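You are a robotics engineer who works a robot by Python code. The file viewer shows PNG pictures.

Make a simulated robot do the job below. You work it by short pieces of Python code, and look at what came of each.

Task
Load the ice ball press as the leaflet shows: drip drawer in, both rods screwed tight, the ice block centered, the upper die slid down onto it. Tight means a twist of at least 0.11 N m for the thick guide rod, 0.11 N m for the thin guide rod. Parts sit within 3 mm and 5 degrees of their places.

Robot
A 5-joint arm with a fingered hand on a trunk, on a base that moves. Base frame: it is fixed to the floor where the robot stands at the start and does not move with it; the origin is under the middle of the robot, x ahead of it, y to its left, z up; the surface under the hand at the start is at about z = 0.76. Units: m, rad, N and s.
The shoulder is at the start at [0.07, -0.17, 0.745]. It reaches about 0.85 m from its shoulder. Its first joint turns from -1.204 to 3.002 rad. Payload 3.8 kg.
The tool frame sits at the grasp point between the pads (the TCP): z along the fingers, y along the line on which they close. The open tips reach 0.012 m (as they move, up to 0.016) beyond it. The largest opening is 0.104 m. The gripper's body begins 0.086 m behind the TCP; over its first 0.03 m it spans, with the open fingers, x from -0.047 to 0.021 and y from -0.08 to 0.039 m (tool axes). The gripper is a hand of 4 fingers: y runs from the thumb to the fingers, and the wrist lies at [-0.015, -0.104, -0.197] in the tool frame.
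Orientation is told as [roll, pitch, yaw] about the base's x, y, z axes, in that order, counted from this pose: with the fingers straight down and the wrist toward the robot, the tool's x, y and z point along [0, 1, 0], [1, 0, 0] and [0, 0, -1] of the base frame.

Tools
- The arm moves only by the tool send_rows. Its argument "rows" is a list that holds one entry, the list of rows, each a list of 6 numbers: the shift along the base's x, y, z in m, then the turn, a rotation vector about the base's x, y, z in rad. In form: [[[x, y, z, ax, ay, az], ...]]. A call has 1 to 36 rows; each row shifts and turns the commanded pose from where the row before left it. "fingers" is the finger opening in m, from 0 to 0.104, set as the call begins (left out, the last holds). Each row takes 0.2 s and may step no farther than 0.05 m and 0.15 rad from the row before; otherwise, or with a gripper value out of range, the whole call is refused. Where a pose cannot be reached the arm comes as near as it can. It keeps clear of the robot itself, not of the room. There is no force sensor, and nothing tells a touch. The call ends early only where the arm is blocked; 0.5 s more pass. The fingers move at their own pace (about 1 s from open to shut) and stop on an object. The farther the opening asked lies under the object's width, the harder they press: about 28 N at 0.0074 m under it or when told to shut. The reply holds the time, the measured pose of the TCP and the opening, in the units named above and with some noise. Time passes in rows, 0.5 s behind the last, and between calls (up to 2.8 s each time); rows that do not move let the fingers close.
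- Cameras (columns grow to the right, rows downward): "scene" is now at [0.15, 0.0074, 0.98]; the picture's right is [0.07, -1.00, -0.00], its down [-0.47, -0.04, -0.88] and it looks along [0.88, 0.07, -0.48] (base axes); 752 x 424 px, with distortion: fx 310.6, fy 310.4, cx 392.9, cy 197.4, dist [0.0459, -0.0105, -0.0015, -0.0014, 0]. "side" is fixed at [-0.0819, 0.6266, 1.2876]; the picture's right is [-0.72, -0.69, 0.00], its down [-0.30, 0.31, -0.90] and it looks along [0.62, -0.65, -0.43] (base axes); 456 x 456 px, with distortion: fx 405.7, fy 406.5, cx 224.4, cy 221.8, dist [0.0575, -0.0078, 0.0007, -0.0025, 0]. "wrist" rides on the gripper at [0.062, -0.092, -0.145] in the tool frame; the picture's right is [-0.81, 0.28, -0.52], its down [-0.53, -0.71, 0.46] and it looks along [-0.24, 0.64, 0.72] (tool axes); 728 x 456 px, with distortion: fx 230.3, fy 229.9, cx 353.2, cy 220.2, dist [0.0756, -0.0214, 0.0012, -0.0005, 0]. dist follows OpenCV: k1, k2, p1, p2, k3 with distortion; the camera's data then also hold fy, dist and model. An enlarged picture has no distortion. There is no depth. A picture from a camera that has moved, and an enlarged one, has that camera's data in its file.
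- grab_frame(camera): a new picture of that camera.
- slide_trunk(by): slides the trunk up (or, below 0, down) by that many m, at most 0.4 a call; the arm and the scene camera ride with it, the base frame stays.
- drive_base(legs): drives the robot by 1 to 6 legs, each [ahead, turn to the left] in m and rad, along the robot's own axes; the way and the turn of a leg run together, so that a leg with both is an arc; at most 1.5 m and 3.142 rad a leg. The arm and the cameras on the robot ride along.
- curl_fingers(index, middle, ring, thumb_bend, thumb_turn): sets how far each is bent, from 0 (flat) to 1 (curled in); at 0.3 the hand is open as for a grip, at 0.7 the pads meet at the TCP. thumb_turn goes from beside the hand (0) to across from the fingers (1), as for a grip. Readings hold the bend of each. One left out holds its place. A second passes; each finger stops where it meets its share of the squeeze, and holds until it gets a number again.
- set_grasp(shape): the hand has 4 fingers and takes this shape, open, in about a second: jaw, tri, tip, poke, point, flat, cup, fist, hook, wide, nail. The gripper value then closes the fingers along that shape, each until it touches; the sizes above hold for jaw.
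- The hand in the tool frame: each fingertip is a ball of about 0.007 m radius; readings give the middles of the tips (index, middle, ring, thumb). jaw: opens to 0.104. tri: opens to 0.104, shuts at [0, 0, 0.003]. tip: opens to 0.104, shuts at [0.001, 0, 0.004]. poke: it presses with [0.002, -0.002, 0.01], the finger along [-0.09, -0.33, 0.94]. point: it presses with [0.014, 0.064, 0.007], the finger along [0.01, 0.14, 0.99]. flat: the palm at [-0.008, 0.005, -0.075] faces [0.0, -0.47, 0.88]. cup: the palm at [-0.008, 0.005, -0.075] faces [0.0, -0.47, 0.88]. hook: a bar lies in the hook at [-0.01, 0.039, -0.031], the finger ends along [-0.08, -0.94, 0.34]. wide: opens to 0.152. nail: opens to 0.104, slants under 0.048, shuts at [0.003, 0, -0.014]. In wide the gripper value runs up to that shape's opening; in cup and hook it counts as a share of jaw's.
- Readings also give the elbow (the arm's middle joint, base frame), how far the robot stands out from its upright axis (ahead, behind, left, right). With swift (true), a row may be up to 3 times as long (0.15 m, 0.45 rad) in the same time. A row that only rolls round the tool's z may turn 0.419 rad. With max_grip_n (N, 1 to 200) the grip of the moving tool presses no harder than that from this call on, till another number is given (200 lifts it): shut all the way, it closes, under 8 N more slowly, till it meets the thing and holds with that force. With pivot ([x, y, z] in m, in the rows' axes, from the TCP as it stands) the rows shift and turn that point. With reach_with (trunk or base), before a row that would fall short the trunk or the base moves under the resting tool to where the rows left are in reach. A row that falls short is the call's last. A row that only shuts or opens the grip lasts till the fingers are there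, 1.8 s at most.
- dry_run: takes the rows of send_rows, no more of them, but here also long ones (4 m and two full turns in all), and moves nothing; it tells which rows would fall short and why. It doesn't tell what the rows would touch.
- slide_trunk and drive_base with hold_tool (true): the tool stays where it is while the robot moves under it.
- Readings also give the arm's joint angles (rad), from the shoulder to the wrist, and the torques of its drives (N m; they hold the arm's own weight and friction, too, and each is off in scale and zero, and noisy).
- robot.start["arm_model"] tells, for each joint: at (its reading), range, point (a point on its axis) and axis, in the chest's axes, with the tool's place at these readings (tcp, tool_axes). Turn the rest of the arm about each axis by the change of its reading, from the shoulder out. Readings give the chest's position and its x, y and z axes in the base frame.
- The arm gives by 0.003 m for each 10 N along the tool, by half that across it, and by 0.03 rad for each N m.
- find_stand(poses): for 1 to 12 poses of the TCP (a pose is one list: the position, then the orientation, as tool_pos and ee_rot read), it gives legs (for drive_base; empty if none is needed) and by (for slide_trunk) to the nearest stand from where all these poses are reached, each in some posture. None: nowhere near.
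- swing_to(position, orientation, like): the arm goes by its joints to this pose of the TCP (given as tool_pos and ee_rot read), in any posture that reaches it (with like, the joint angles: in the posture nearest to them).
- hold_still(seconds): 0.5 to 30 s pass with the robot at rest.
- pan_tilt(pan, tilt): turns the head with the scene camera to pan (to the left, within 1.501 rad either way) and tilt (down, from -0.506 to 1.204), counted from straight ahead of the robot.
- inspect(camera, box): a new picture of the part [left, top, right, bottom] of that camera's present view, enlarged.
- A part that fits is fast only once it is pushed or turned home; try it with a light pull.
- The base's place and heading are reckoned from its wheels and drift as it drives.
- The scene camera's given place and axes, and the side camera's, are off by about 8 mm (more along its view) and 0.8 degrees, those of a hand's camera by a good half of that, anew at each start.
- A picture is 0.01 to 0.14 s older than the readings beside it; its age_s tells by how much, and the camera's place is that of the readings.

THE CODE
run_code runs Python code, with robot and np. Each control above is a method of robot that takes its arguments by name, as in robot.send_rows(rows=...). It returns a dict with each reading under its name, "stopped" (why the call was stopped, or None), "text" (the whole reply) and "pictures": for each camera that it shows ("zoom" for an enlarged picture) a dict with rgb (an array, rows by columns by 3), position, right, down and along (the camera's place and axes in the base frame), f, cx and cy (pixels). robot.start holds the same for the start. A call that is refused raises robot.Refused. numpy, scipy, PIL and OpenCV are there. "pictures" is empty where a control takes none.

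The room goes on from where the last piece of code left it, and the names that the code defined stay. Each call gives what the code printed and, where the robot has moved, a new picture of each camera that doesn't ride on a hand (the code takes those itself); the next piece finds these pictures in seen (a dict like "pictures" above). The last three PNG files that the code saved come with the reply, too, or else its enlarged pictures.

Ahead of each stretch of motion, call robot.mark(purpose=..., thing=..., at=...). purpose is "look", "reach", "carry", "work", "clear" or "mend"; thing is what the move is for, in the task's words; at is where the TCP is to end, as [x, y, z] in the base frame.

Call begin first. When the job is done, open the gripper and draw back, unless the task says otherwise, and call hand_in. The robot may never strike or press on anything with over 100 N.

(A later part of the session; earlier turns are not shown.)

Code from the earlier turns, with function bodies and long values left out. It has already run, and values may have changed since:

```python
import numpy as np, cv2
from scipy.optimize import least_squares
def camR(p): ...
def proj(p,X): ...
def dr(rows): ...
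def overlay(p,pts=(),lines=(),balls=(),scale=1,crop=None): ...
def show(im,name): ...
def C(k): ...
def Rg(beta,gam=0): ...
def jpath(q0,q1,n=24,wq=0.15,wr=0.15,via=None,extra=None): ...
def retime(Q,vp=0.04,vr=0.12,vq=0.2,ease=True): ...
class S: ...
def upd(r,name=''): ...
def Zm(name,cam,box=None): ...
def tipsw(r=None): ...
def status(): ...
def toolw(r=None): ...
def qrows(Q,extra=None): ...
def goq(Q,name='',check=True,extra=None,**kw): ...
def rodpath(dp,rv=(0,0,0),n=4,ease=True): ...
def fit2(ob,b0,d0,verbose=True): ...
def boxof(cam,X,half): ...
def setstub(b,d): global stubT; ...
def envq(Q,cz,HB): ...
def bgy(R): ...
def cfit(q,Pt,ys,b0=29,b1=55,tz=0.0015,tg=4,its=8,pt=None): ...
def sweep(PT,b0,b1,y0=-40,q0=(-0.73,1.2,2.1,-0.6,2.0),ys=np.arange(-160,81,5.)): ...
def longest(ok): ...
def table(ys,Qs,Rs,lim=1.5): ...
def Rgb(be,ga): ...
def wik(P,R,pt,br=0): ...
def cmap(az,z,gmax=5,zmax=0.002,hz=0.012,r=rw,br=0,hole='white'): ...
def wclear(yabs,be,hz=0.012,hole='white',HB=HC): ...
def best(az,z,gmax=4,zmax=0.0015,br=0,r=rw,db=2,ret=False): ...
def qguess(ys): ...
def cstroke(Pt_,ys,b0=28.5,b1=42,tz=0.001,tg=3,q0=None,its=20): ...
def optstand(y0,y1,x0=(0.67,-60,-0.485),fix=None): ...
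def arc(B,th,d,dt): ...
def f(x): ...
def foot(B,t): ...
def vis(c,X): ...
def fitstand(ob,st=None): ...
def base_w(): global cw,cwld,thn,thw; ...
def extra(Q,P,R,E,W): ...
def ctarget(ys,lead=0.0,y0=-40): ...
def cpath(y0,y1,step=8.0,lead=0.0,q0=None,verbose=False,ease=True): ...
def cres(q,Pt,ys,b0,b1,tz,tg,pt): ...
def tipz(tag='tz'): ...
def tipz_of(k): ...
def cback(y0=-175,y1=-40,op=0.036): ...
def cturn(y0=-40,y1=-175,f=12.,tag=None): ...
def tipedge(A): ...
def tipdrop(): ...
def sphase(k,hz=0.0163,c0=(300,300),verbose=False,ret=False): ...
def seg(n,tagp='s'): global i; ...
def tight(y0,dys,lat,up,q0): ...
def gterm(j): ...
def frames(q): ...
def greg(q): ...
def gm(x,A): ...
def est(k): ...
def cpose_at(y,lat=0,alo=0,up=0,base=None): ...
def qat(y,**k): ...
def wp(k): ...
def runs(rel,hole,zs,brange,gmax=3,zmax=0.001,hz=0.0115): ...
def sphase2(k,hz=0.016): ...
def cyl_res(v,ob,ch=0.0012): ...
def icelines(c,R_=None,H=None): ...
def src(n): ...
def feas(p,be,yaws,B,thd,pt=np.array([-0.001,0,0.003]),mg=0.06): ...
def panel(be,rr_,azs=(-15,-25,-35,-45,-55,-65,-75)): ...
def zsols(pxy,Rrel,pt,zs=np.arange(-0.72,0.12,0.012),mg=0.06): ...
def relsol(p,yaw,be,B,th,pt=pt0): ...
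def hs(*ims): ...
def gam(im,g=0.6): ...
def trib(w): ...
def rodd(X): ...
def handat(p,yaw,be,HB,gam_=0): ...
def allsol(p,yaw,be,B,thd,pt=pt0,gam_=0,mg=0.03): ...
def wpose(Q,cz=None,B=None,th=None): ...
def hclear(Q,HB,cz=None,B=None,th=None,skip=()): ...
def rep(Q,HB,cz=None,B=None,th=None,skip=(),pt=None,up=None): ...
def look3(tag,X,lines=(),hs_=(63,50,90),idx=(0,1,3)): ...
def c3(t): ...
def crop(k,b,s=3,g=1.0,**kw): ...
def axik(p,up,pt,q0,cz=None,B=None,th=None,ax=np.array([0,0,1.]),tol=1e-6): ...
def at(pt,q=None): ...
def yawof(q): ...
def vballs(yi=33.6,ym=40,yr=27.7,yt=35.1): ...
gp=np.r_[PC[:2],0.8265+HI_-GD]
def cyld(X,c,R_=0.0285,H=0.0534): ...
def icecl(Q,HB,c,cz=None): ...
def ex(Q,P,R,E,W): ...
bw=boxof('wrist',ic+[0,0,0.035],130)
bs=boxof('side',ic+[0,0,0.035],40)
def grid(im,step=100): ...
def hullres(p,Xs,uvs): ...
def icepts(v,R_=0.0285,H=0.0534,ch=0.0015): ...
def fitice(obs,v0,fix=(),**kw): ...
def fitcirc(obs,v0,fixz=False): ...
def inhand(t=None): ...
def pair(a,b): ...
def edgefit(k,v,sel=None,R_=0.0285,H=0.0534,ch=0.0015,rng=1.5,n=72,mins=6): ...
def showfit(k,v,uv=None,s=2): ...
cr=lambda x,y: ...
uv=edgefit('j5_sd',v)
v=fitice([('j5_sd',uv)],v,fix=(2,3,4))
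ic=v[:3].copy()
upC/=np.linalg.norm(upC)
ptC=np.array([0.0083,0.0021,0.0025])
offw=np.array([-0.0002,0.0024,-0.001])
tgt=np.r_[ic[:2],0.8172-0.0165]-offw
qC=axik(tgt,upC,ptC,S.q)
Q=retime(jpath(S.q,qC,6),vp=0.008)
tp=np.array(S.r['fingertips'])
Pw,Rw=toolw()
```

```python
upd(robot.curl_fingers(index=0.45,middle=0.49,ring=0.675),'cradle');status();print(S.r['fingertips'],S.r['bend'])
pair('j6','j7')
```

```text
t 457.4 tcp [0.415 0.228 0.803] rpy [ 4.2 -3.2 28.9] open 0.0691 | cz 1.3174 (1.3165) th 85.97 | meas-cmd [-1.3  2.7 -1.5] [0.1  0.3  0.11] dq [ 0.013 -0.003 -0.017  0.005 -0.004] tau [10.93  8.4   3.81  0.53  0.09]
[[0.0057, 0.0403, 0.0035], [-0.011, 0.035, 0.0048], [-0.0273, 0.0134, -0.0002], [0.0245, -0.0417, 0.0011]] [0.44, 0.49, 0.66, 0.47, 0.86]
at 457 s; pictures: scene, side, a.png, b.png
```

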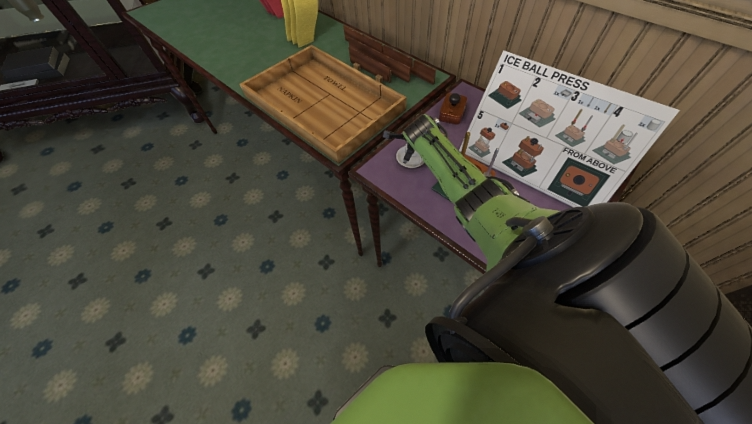

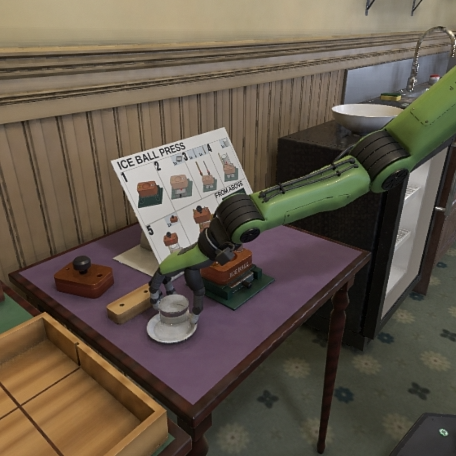

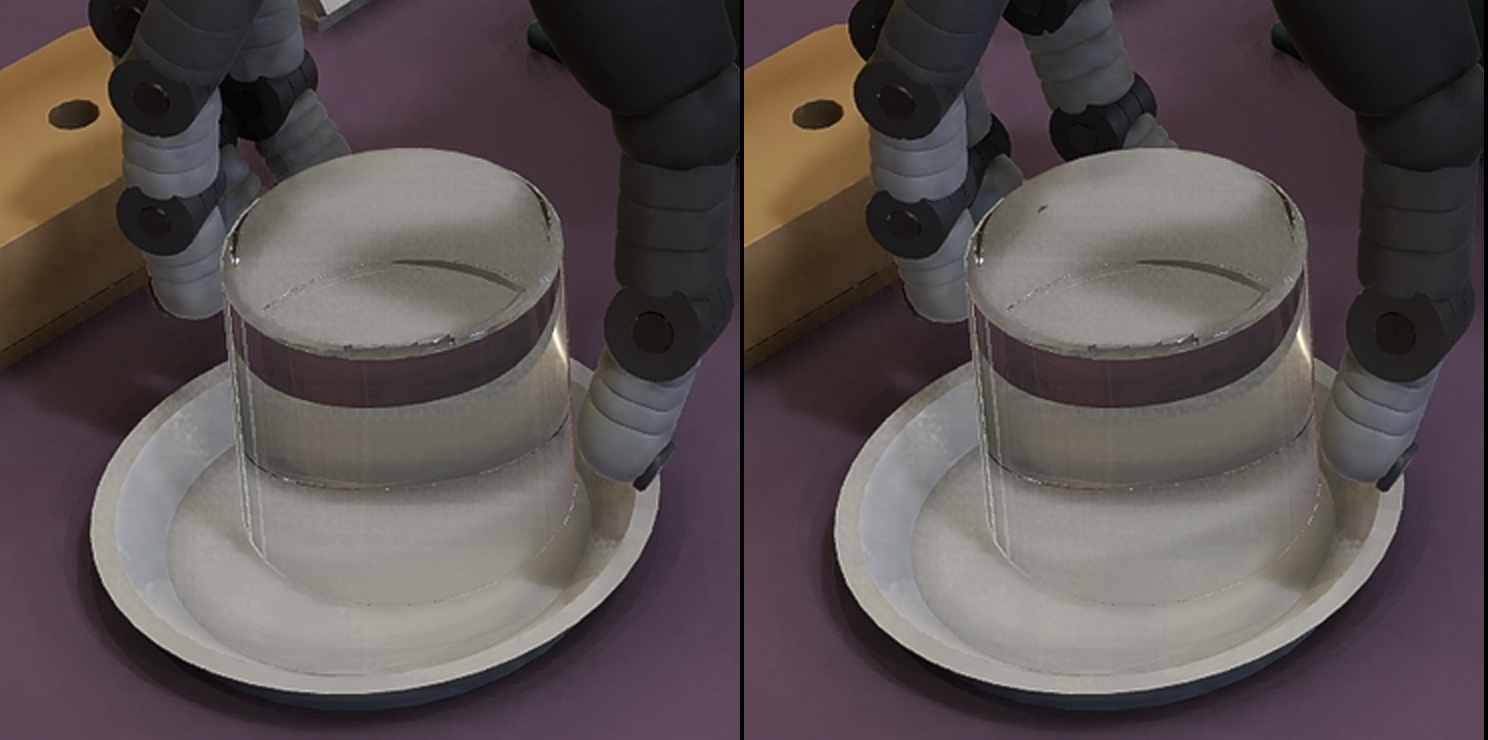

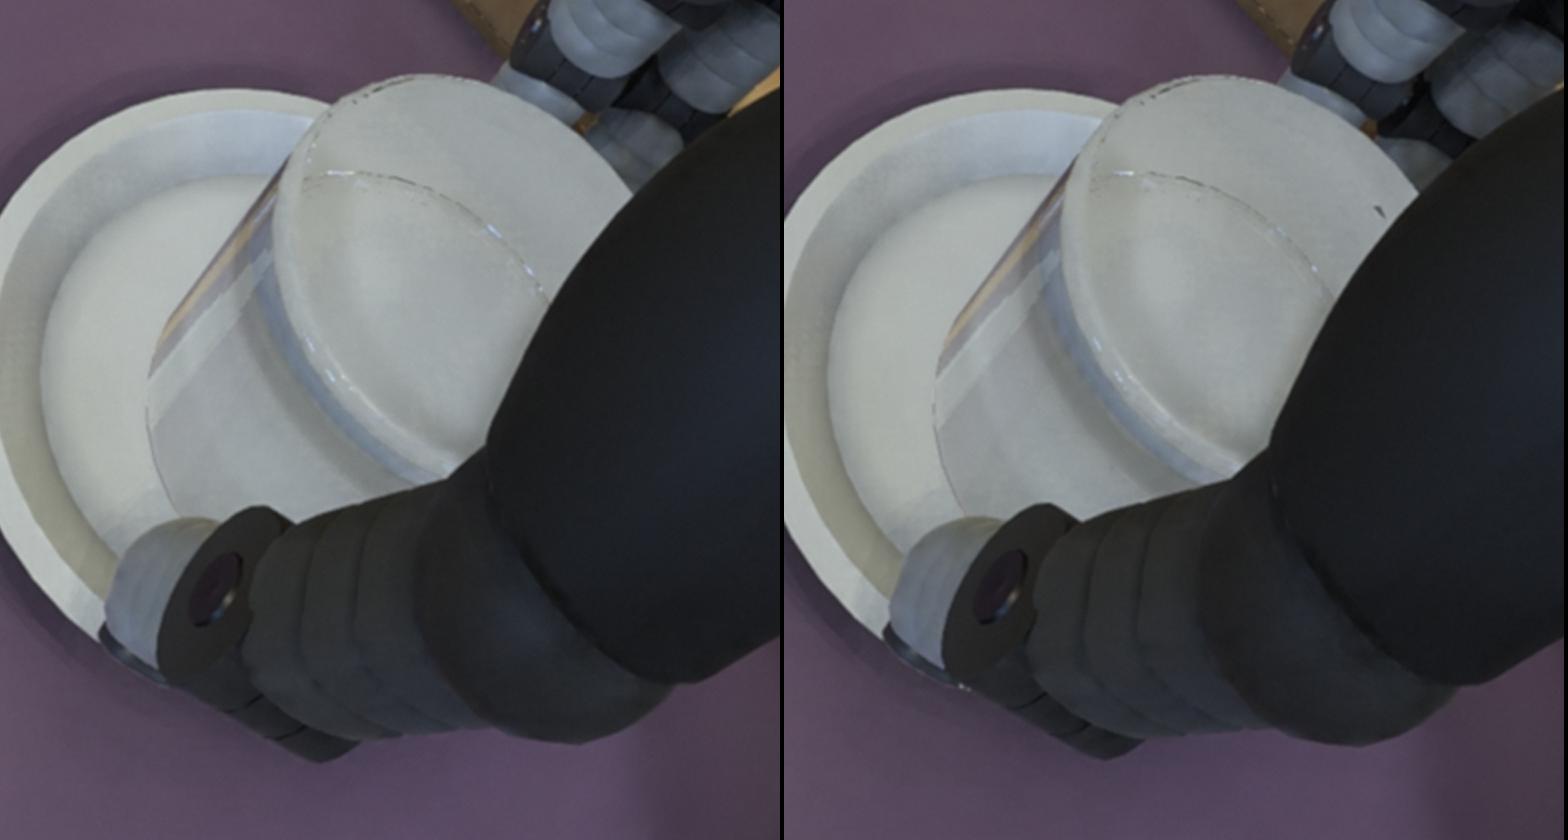

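```python
upd(robot.curl_fingers(thumb_bend=0.595),'thumb');status()
def inhand():
    t=np.array(S.r['fingertips'])*1e3
    s=least_squares(lambda c:np.linalg.norm(t[:,:2]-c[:2],axis=1)-c[2],[6,4,35]);c=s.x;d=t[:,:2]-c[:2]
    print('  seat',c.round(1),'res',s.fun.round(1),'angles',np.degrees(np.arctan2(-d[:3,0],d[:3,1])).round(0),np.degrees(np.arctan2(d[3,0],-d[3,1])).round(0),'tips',t.round(1).tolist(),S.r['bend']);return c
inhand();pair('j7','j8')
```

```text
t 458.6 tcp [0.415 0.228 0.803] rpy [ 4.2 -3.2 28.9] open 0.0502 | cz 1.3174 (1.3165) th 85.97 | meas-cmd [-1.3  2.7 -1.6] [0.1  0.3  0.11] dq [ 0.013 -0.003 -0.017  0.007 -0.004] tau [10.7   9.39  3.7   0.48  0.13]
  seat [ 6.5  5.3 34.8] res [ 0.8 -1.2  0.5 -0.1] angles [-1. 30. 78.] 38.0 tips [[7.2, 40.9, 3.7], [-10.1, 34.5, 4.1], [-28.1, 12.4, 0.6], [27.6, -22.1, 0.4]] [0.45, 0.48, 0.66, 0.59, 0.84]
at 459 s; pictures: scene, side, a.png, b.png
```

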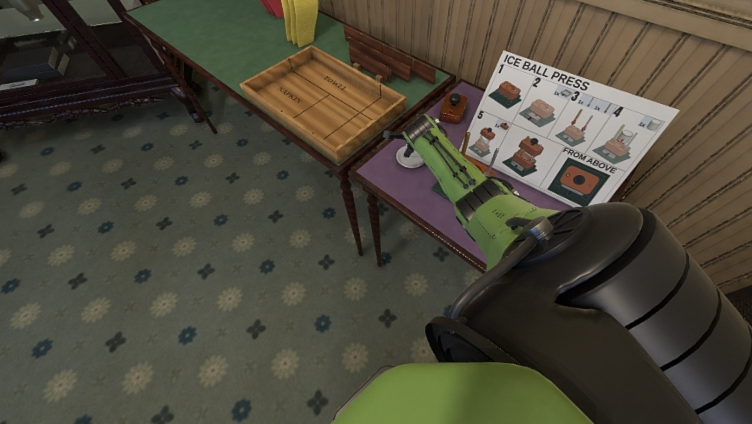

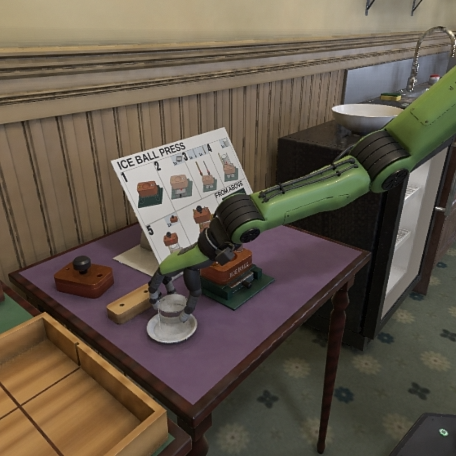

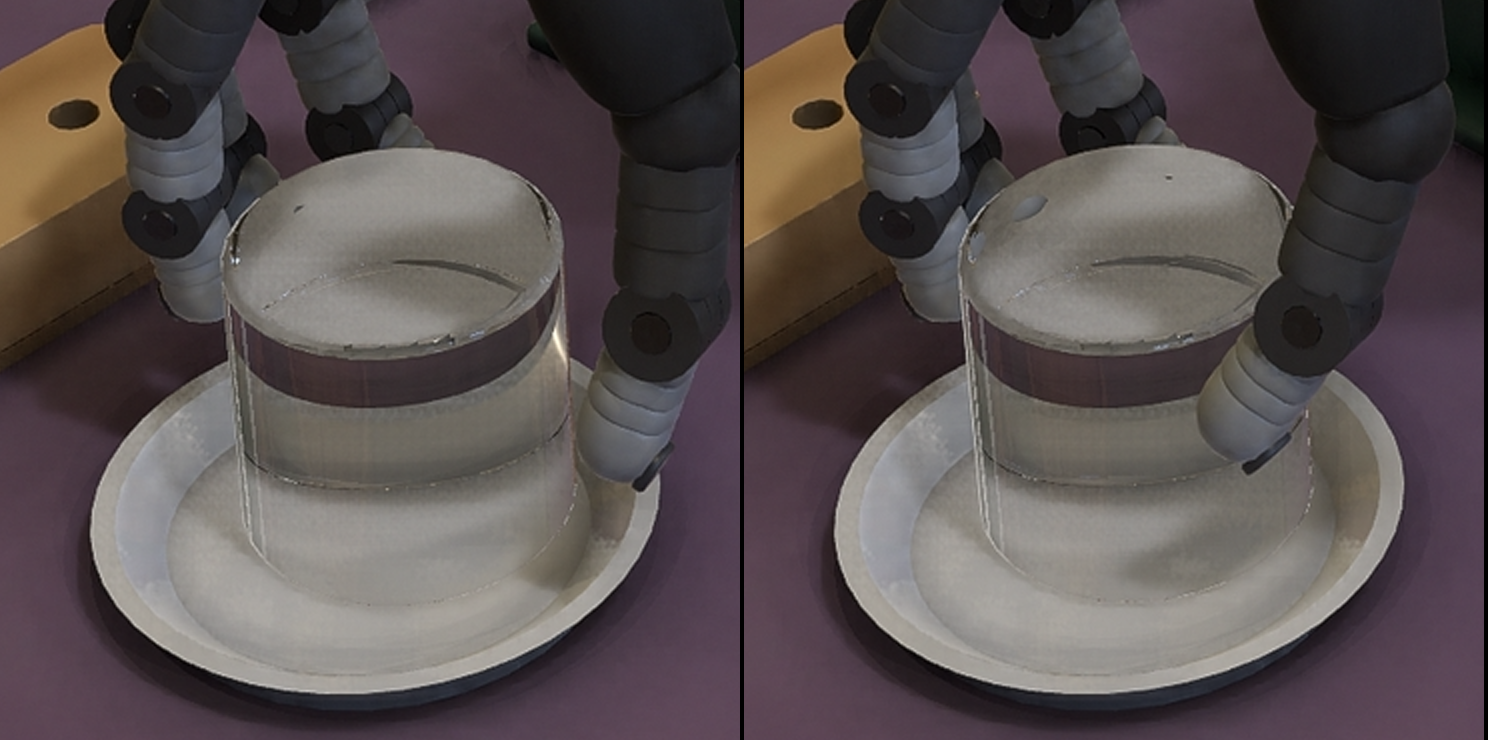

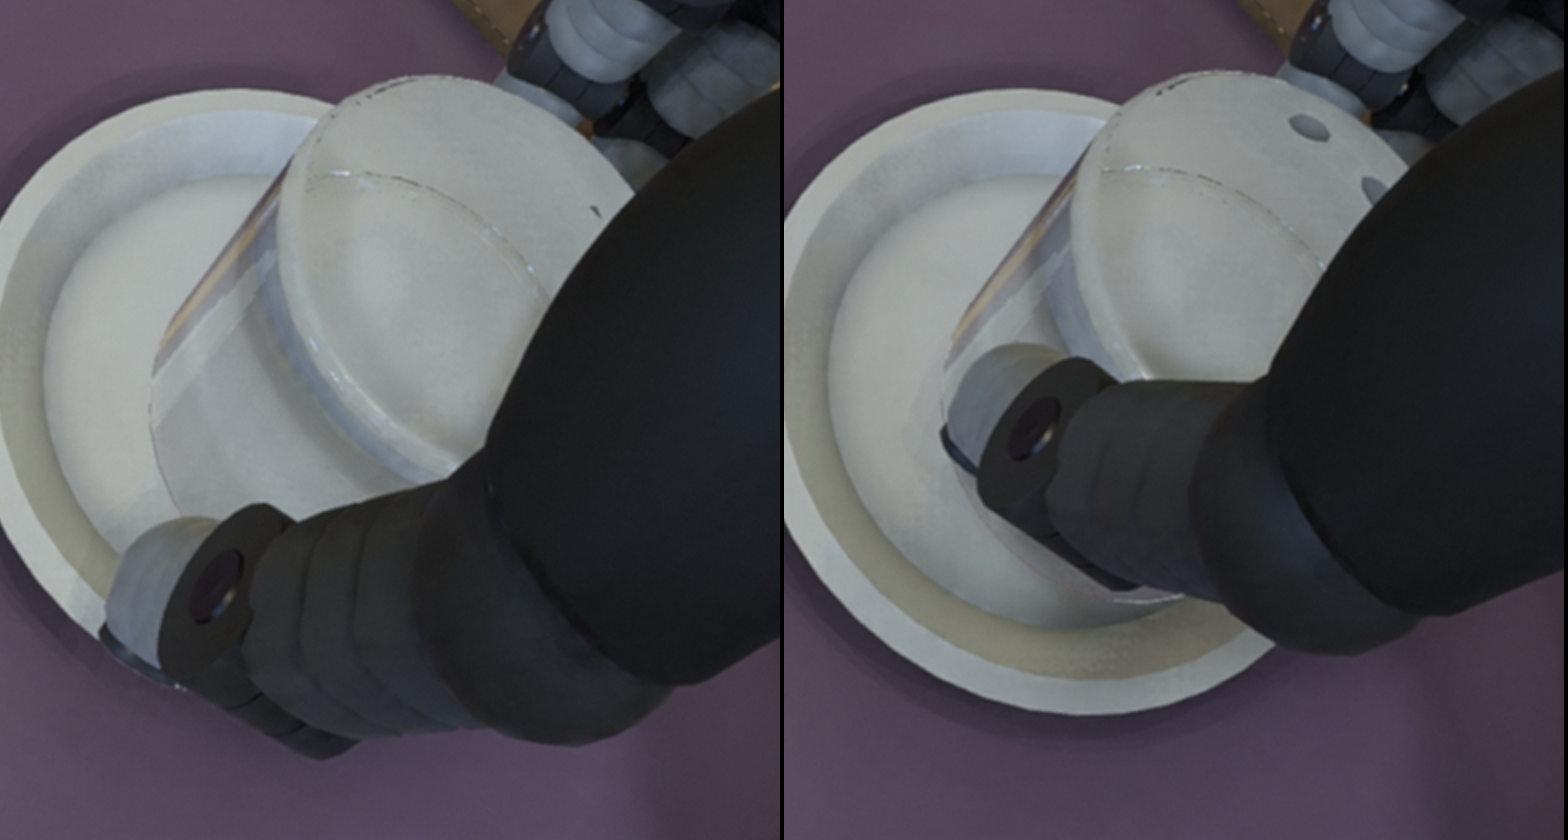

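```python
robot.mark(purpose='carry',thing='ice block',at=[round(float(v),3) for v in gp+[0.0,-0.008,0.0]])
ptC=np.array([0.0065,0.005,0.0025]);p0=at(ptC)
Q=np.array([S.q]+[axik(p0+[0,0.5*d,d],upC,ptC,S.q) for d in(0.0015,0.004,0.006)])
goq(Q,'lift ice');inhand();pair('j8','j9')
```

```text
t 459.7 tcp [0.416 0.23  0.81 ] rpy [ 4.  -3.4 28.7] open 0.0559 | cz 1.3174 (1.3165) th 85.97 | meas-cmd [-0.   1.9  0. ] [ 0.01 -0.01  0.08] dq [ 0.01  -0.002 -0.011  0.003 -0.004] tau [11.18  9.19  3.6   0.5   0.08]
  seat [ 8.5  5.6 35.8] res [ 0. -0.  0. -0.] angles [ 5. 33. 83.] 14.0 tips [[5.3, 41.2, 4.3], [-11.1, 35.4, 2.9], [-27.0, 9.7, -0.4], [17.0, -29.2, 3.6]] [0.44, 0.49, 0.68, 0.58, 0.91]
at 460 s; pictures: scene, side, a.png, b.png
```

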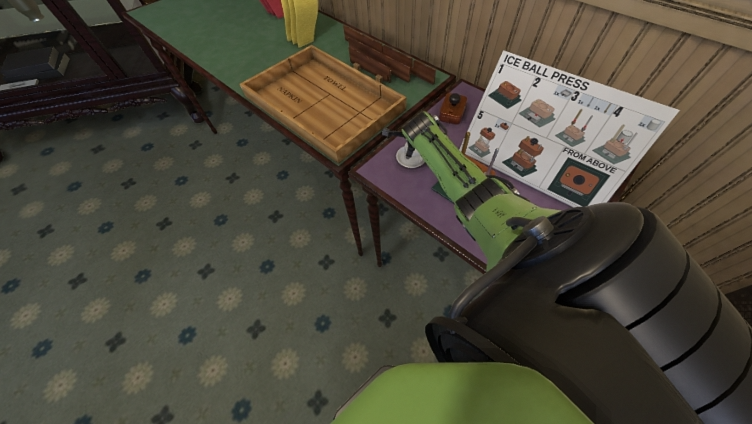

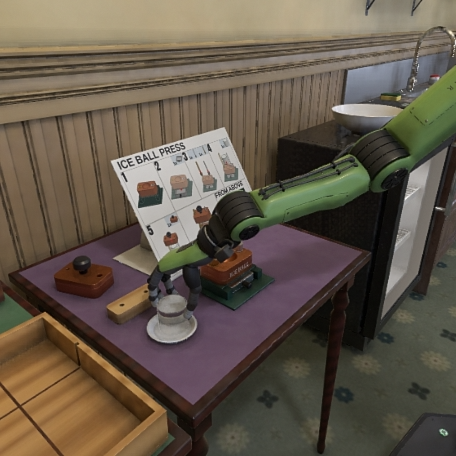

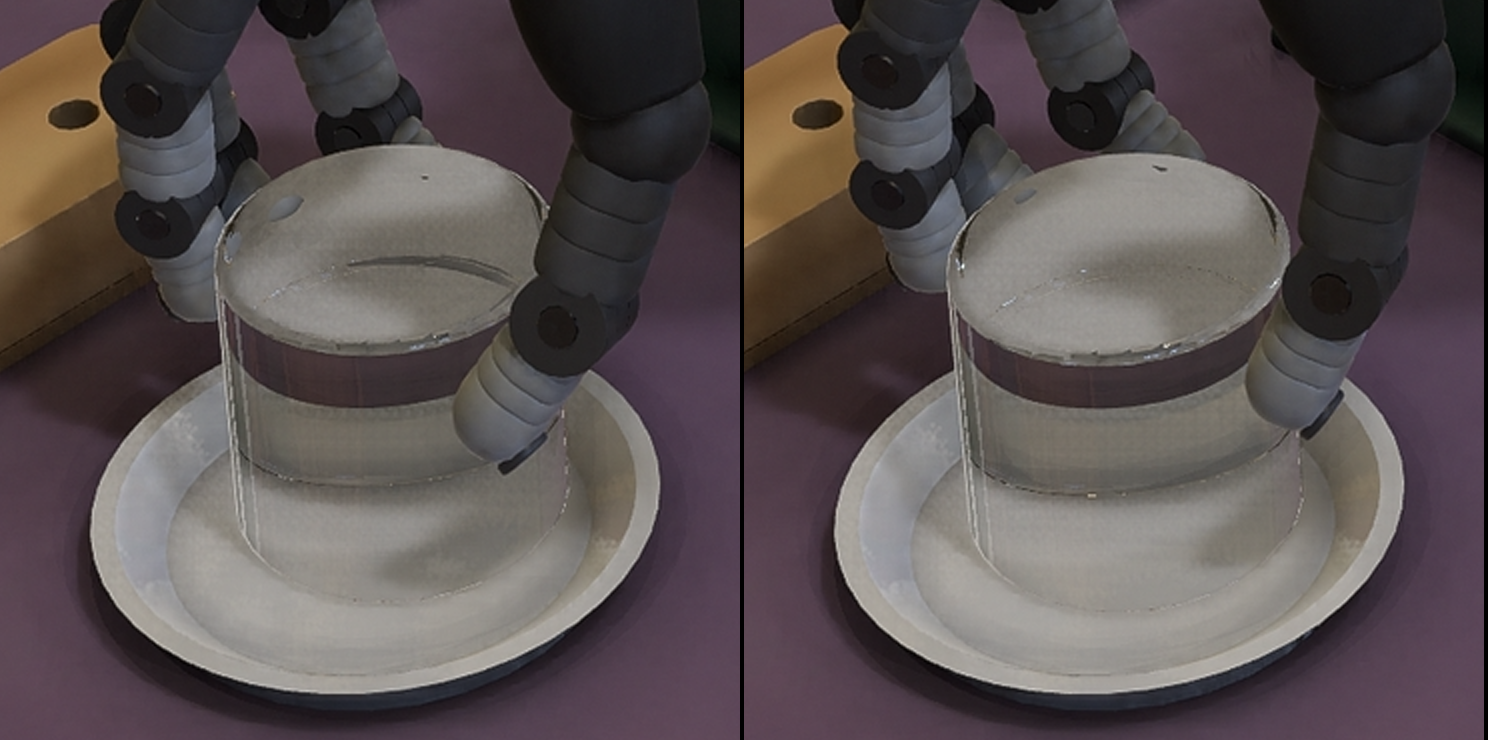

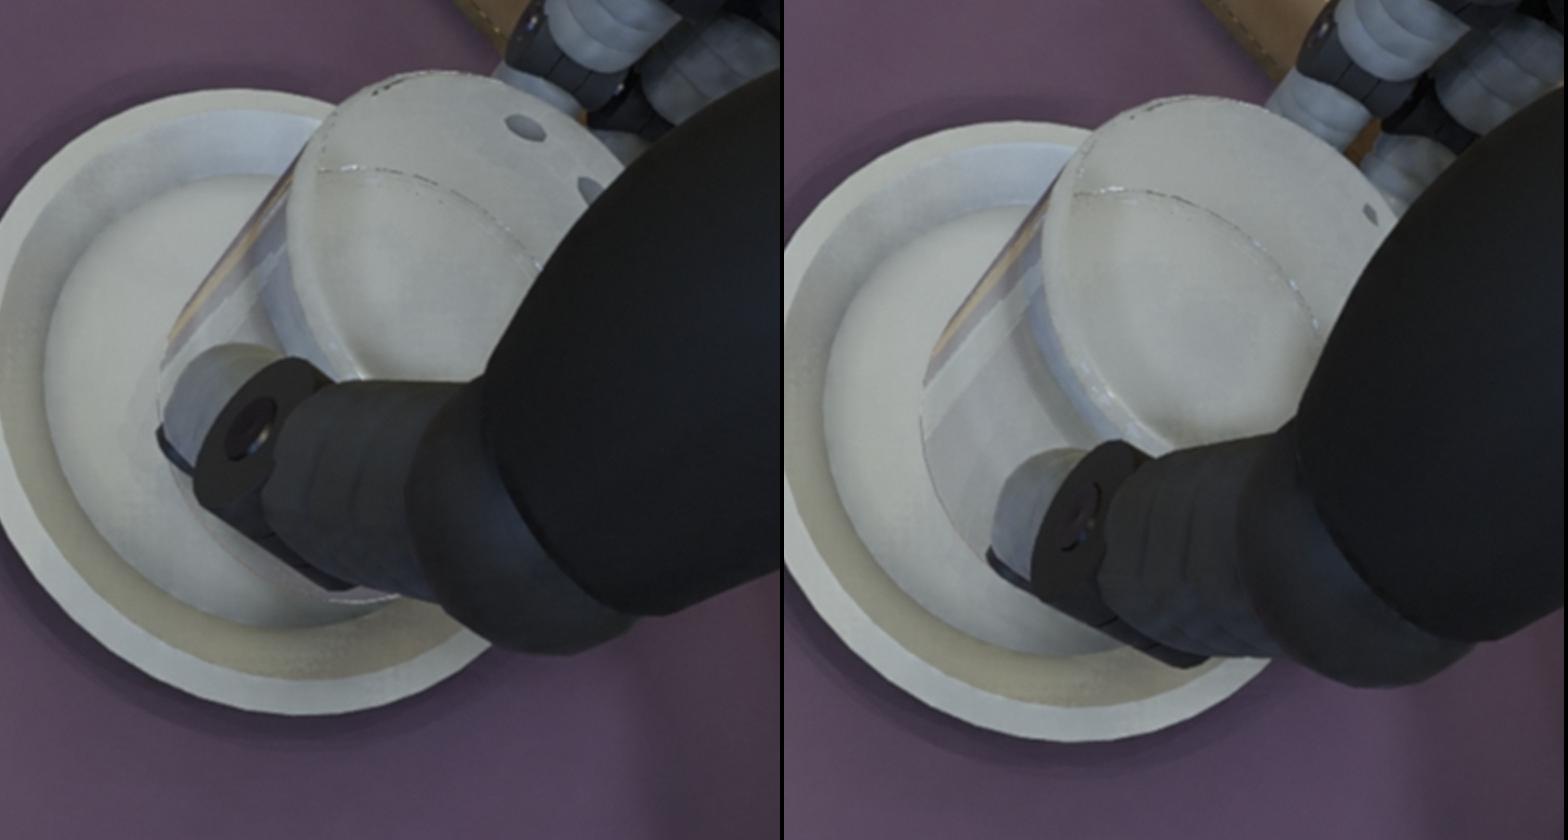

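```python
ims=[];iw=[]
for i in range(3):
    upd(robot.hold_still(seconds=0.5),'still');print(S.r['clock'],S.r['opening']);inhand()
    Zm('k%d_sd'%i,'side',bs);Zm('k%d_w'%i,'wrist',bw);ims.append(crop('k%d_sd'%i,(85,60,400,400),2));iw.append(crop('k%d_w'%i,(170,20,490,400),2))
show(hs(*ims),'a.png');show(hs(*iw),'b.png')
```

```text
460.2 0.0515
  seat [ 6.8  6.4 35.1] res [-0.  0. -0.  0.] angles [ 2. 32. 82.] 29.0 tips [[5.6, 41.4, 4.5], [-11.6, 36.3, 3.5], [-28.0, 11.0, 0.0], [23.6, -24.4, 1.4]] [0.44, 0.48, 0.67, 0.59, 0.87]
460.7 0.0496
  seat [ 6.6  3.4 34.6] res [-0.2  0.3 -0.1  0. ] angles [ 2. 31. 76.] 41.0 tips [[5.6, 37.8, 4.7], [-11.3, 33.3, 2.5], [-26.9, 11.5, -0.1], [29.2, -22.8, 0.0]] [0.47, 0.51, 0.67, 0.59, 0.83]
461.2 0.0553
  seat [ 7.6  8.8 35.3] res [-0.5  0.7 -0.3  0.1] angles [ 1. 30. 85.] 16.0 tips [[7.0, 43.6, 4.3], [-10.6, 39.8, 4.7], [-27.2, 12.1, 0.7], [17.7, -25.2, 3.0]] [0.42, 0.46, 0.66, 0.57, 0.9]
at 461 s; pictures: scene, side, a.png, b.png
```

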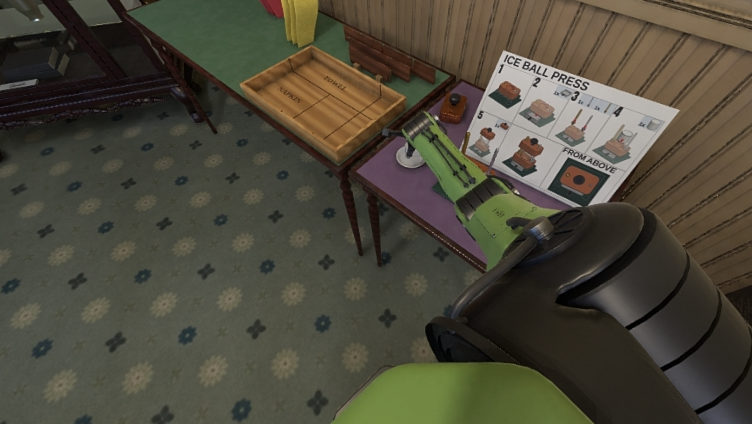

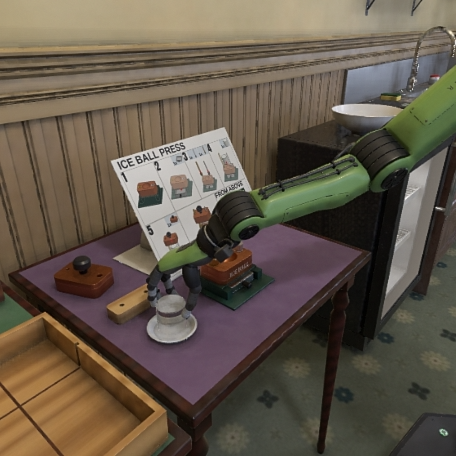

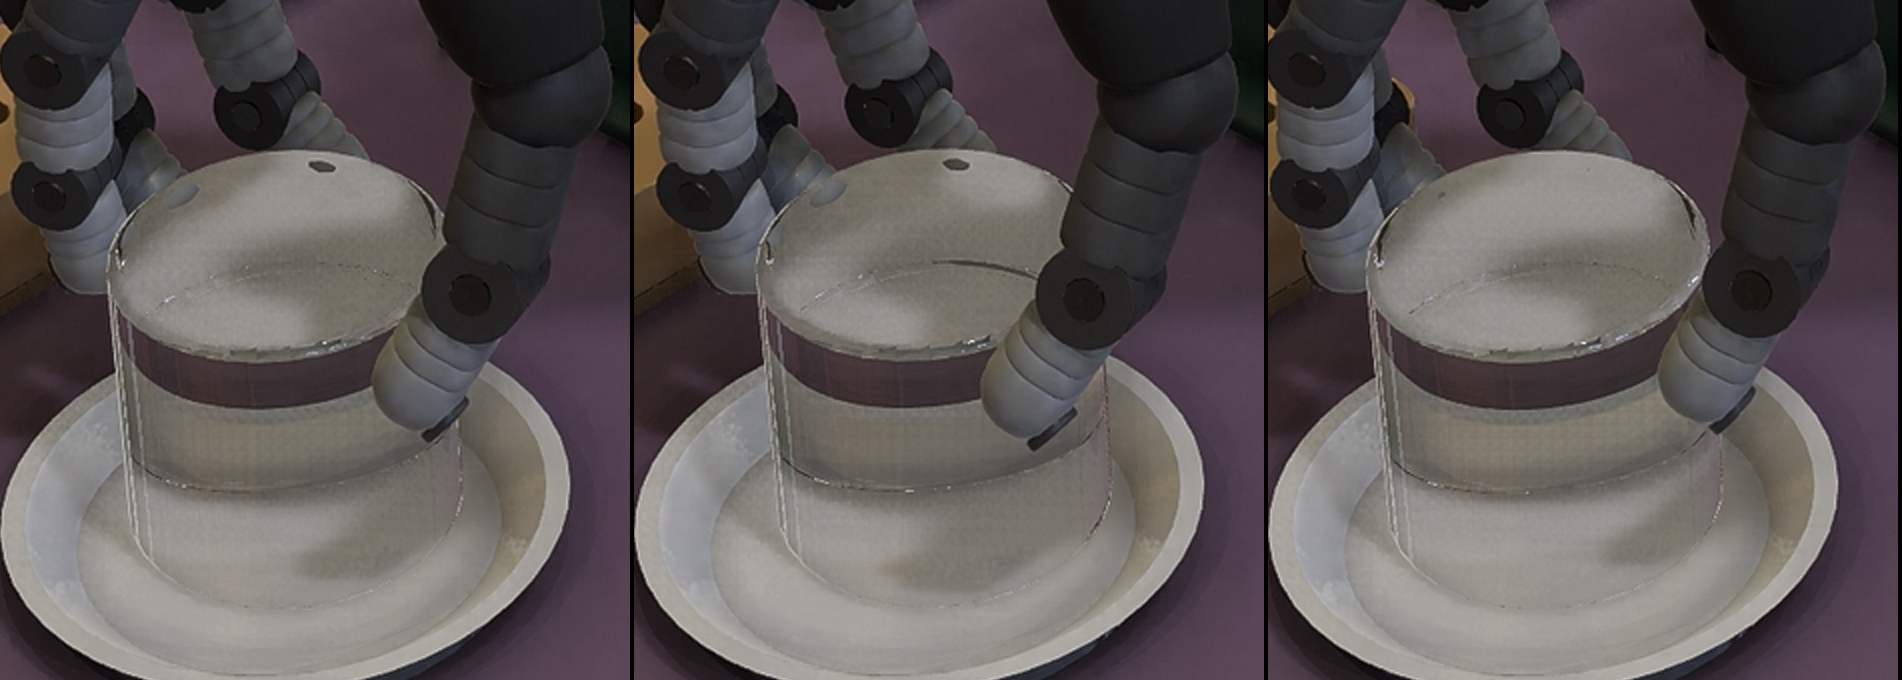

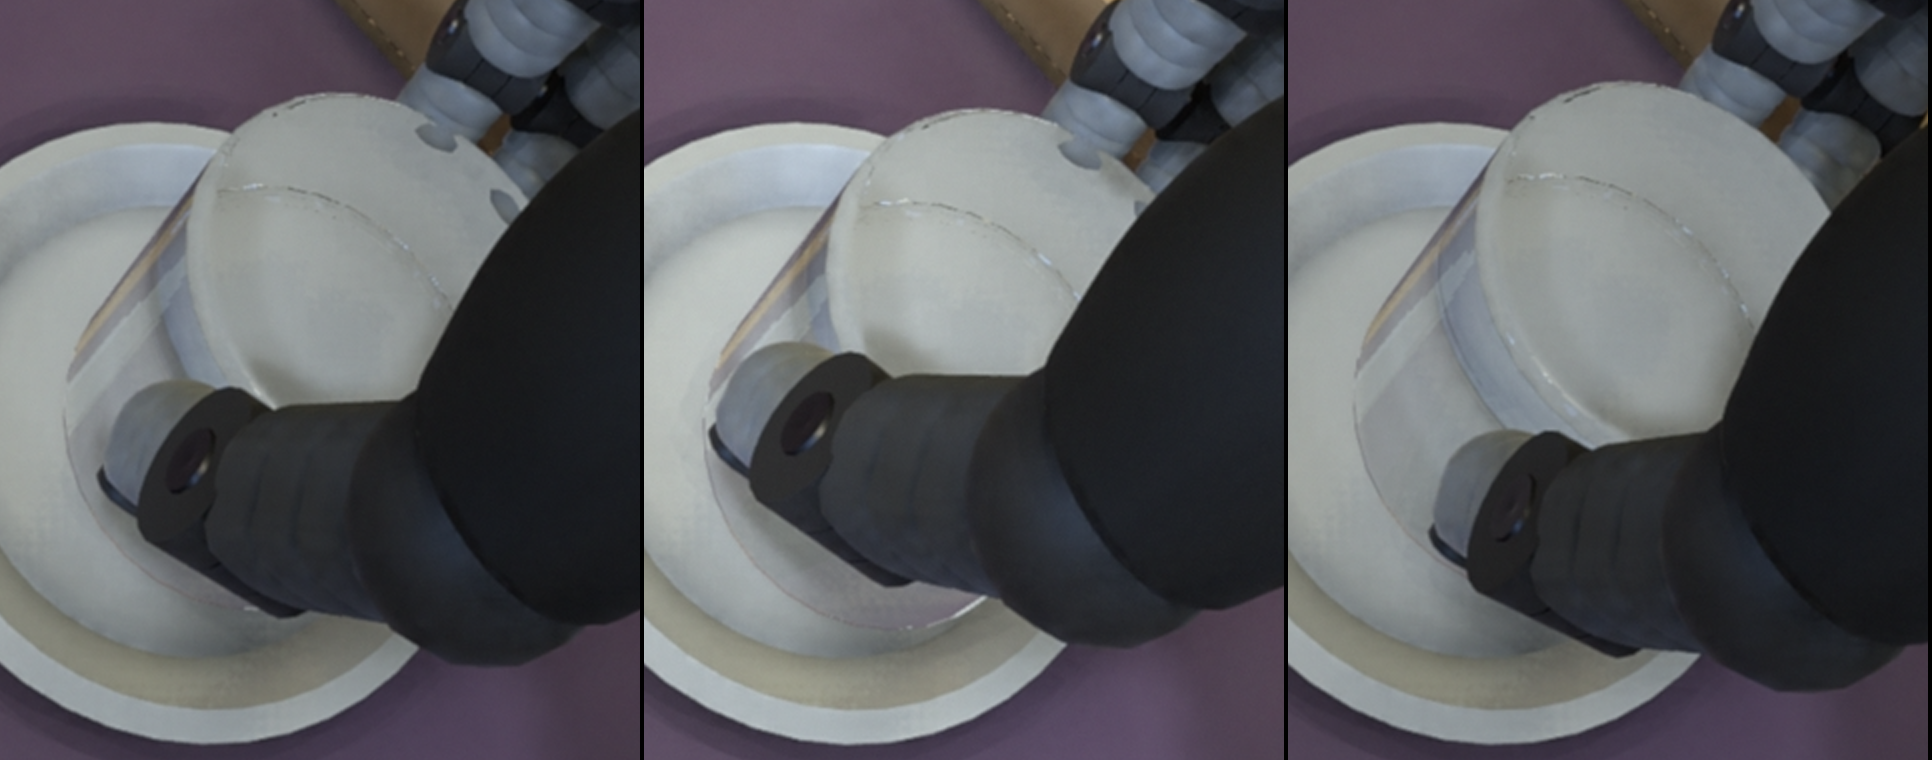

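```python
robot.mark(purpose='mend',thing='ice block',at=[0.424,0.234,0.835])
upd(robot.curl_fingers(index=0.39,middle=0.41,ring=0.58,thumb_bend=0.5),'ease');status();print(S.r['fingertips'],S.r['bend'])
pair('k2','k3')
uv=edgefit('k3_sd',np.r_[ic+[-0.0005,0.003,0],0,0],rng=2.5);v=fitice([('k3_sd',uv)],np.r_[ic+[-0.0005,0.003,0],0,0],fix=(2,3,4));uv=edgefit('k3_sd',v,rng=0.8);v=fitice([('k3_sd',uv)],v,fix=(2,3,4));show(showfit('k3_sd',v,uv),'c.png');ic=v[:3].copy()
T_=tipsw();print('tips to ice axis',(np.linalg.norm(T_[:,:2]-ic[:2],axis=1)*1e3).round(1))
```

```text
t 462.2 tcp [0.416 0.23  0.81 ] rpy [ 4.  -3.4 28.7] open 0.07 | cz 1.3174 (1.3165) th 85.97 | meas-cmd [0.2 2.  0. ] [ 0.01 -0.01  0.08] dq [ 0.01  -0.002 -0.011  0.003 -0.004] tau [10.66  8.77  3.87  0.52  0.11]
[[0.0061, 0.047, 0.0037], [-0.0107, 0.0455, 0.0039], [-0.0269, 0.0245, 0.0002], [0.0239, -0.0348, 0.0028]] [0.39, 0.41, 0.58, 0.48, 0.86]
ice [426.17 234.72 763.76] tilt [0. 0.] rms 1.44 sd [0.16 0.11]
ice [426.57 234.62 763.76] tilt [0. 0.] rms 0.24 sd [0.13 0.09]
tips to ice axis [43.  45.7 41.  41.8]
at 462 s; pictures: scene, side, a.png, b.png, c.png
```

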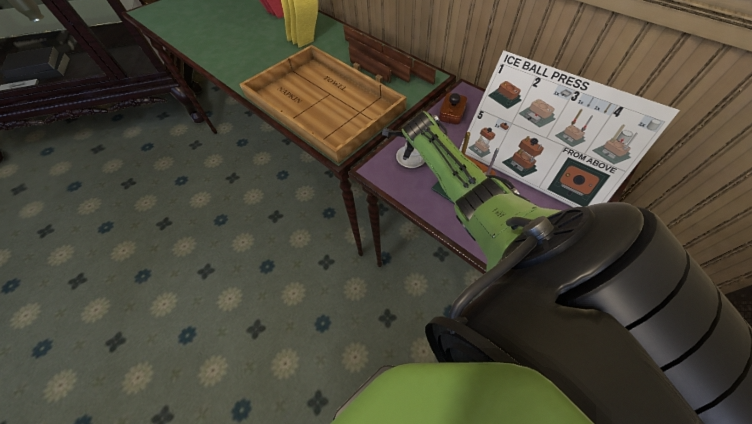

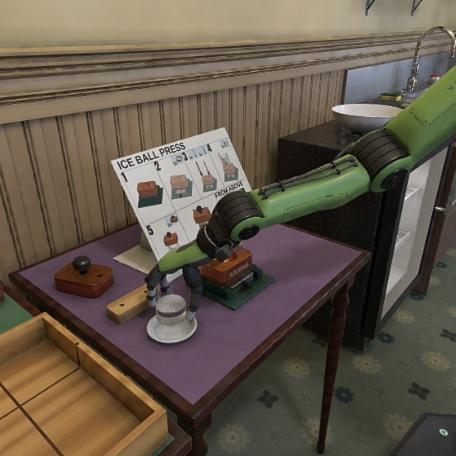

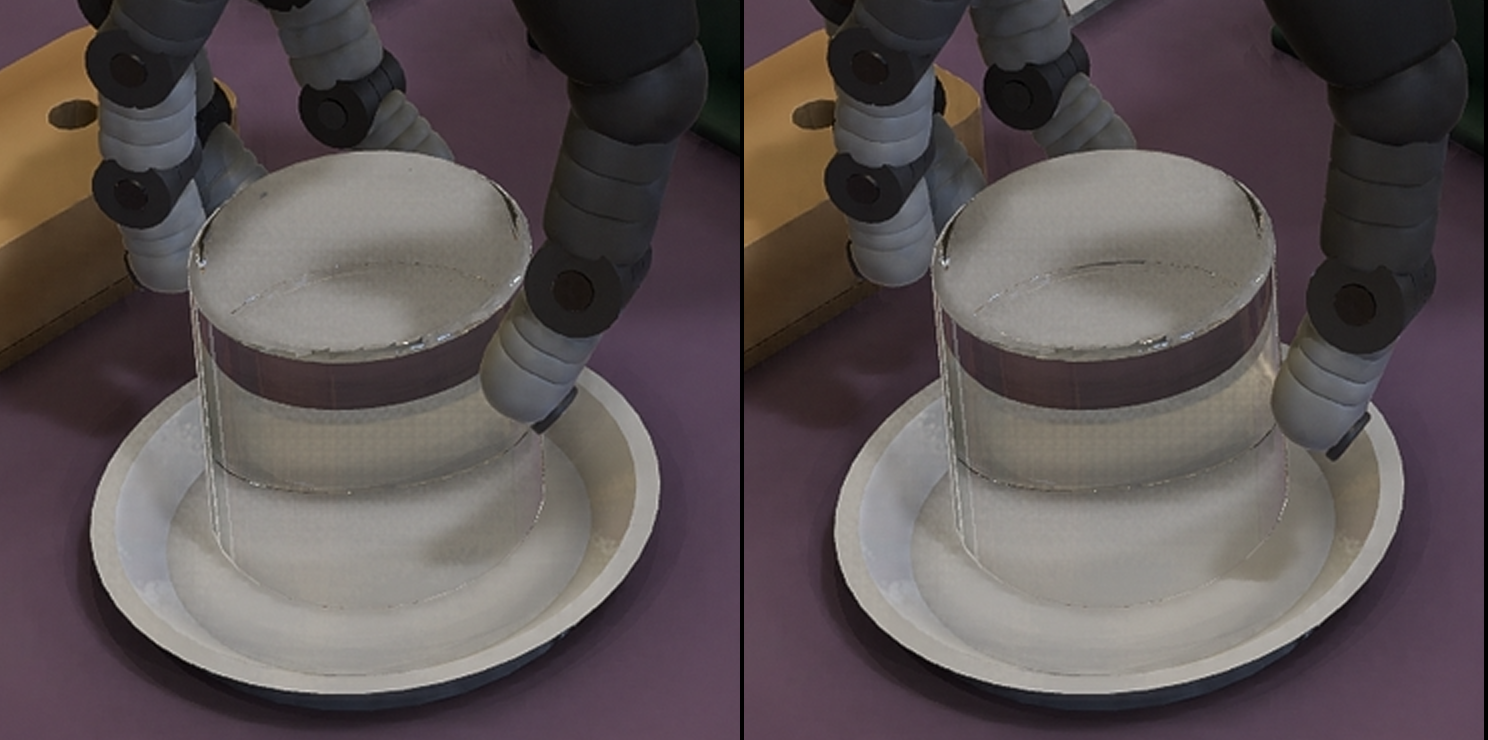

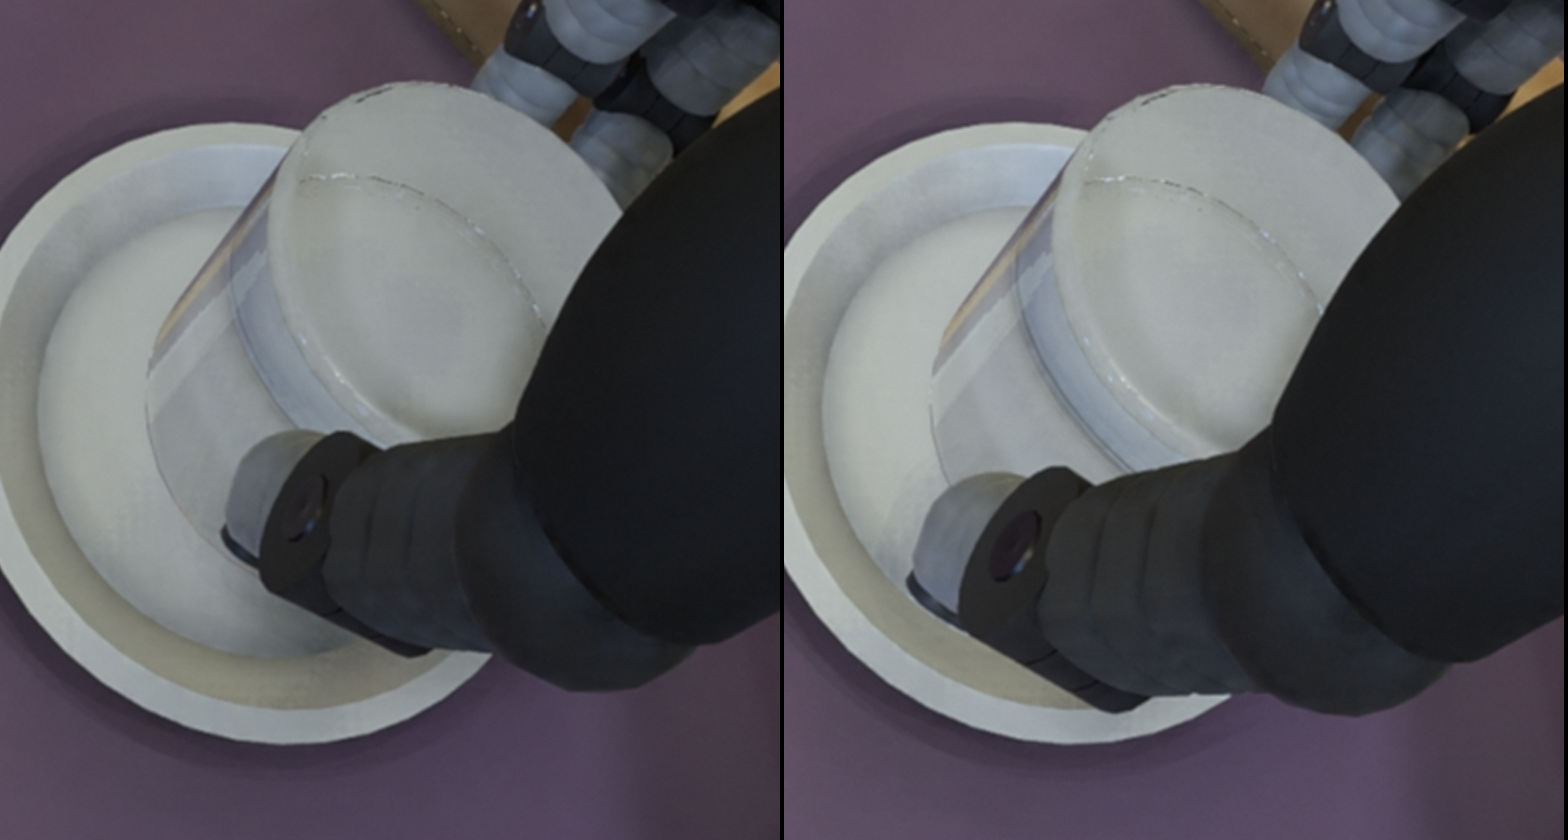

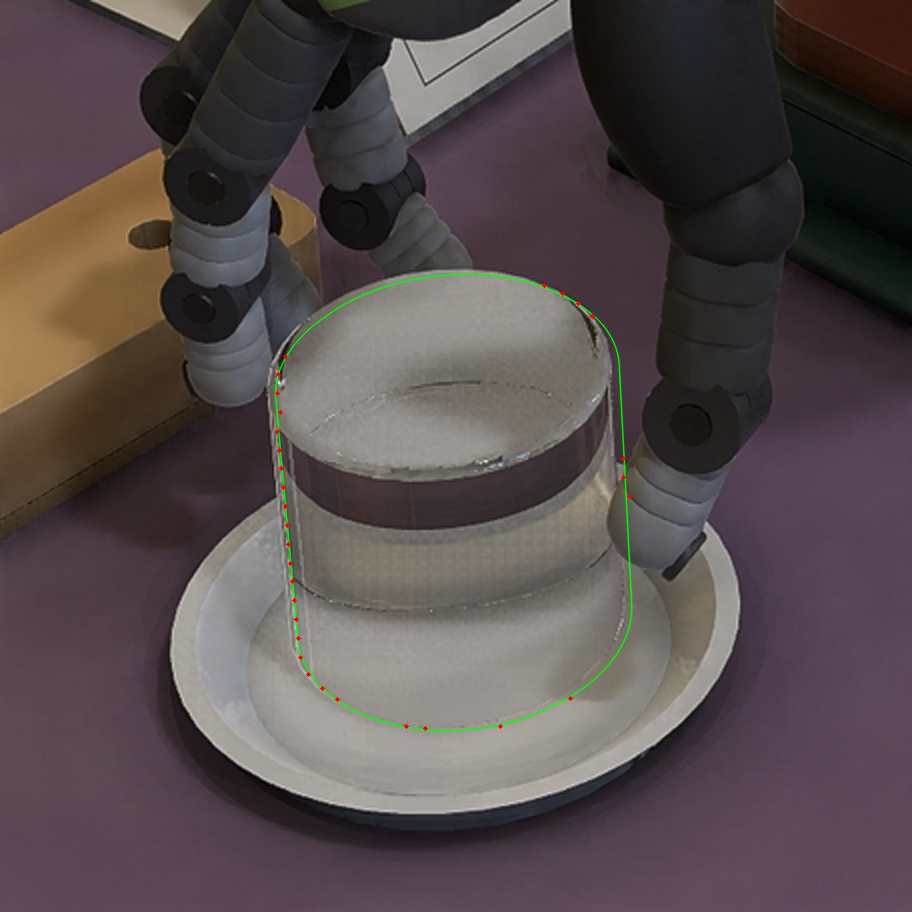

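```python
cr=lambda x,y:((x+0.5)/2-0.5,(y+0.5)/2-0.5)
v=fitice([('k3_sd',[cr(*u) for u in[(268,400),(279,520),(291,640),(455,269),(380,279),(540,282),(612,370),(625,600),(430,728),(340,705),(540,712)]])],np.r_[ic,0,0],fix=(2,3,4));ic=v[:3].copy()
BI,GI=-8,-1.1;upP=Rg(BI,GI)[2].copy();ptP=np.array([0.0002,0,0.0035]);GD=0.0125
qT=axik(np.r_[ic[:2],0.8172+0.017]-offw,upP,ptP,np.array([0.58,0.49,0.75,-0.85,0.46]));print(qT,yawof(qT))
HBc=vballs(47,45.5,24.5,35);m_=(HBc[:,1]<-0.02)&(HBc[:,2]>-0.08);HBc[m_,0]+=0.024*(HBc[m_,2]+0.09)/0.093
def ex(Q,P,R,E,W): return 5*np.maximum(0,0.007-icecl(Q,HBc,ic-offw))[1:]
qm=axik(at(ptC)+[0,0,0.016],upC,ptC,S.q)
Q=jpath(S.q,qT,10,extra=ex,via=np.vstack([np.linspace(S.q,qm,5)[:4],np.linspace(qm,qT,7)]))
Q2=retime(Q,vp=0.012,vr=0.1,vq=0.2);rep(Q2,HBc,skip=('ice',),pt=ptP);print((icecl(Q2,HBc,ic-offw)*1e3).round(1));print(dr(qrows(Q2)[0]))
```

```text
ice [428.07 234.94 763.76] tilt [0. 0.] rms 0.31 sd [0.23 0.16]
[ 0.51   0.536  0.932 -0.994  0.568] 40.5082672365141
0 [0.427 0.224 0.806] b 4.0 g -3.4 yaw 27.5 [ 0.42  0.54  0.94 -0.88  0.92] table 37 
1 [0.428 0.222 0.81 ] b 2.5 g -3.6 yaw 28.8 [ 0.42  0.55  0.95 -0.9   0.89] table 40 
2 [0.429 0.223 0.818] b -0.7 g -3.4 yaw 32.1 [ 0.43  0.55  0.97 -0.94  0.8 ] table 47 
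3 [0.428 0.227 0.825] b -3.7 g -2.7 yaw 35.5 [ 0.46  0.54  0.95 -0.96  0.71] stand 52 
4 [0.428 0.231 0.832] b -6.6 g -1.7 yaw 38.8 [ 0.49  0.54  0.94 -0.98  0.61] stand 57 
5 [0.428 0.233 0.835] b -8.0 g -1.1 yaw 40.5 [ 0.51  0.54  0.93 -0.99  0.57] stand 59 
[ 4.5  6.3  6.3  6.9  9.5 11.5]
every row is in reach
at 462 s; pictures: scene, side
```

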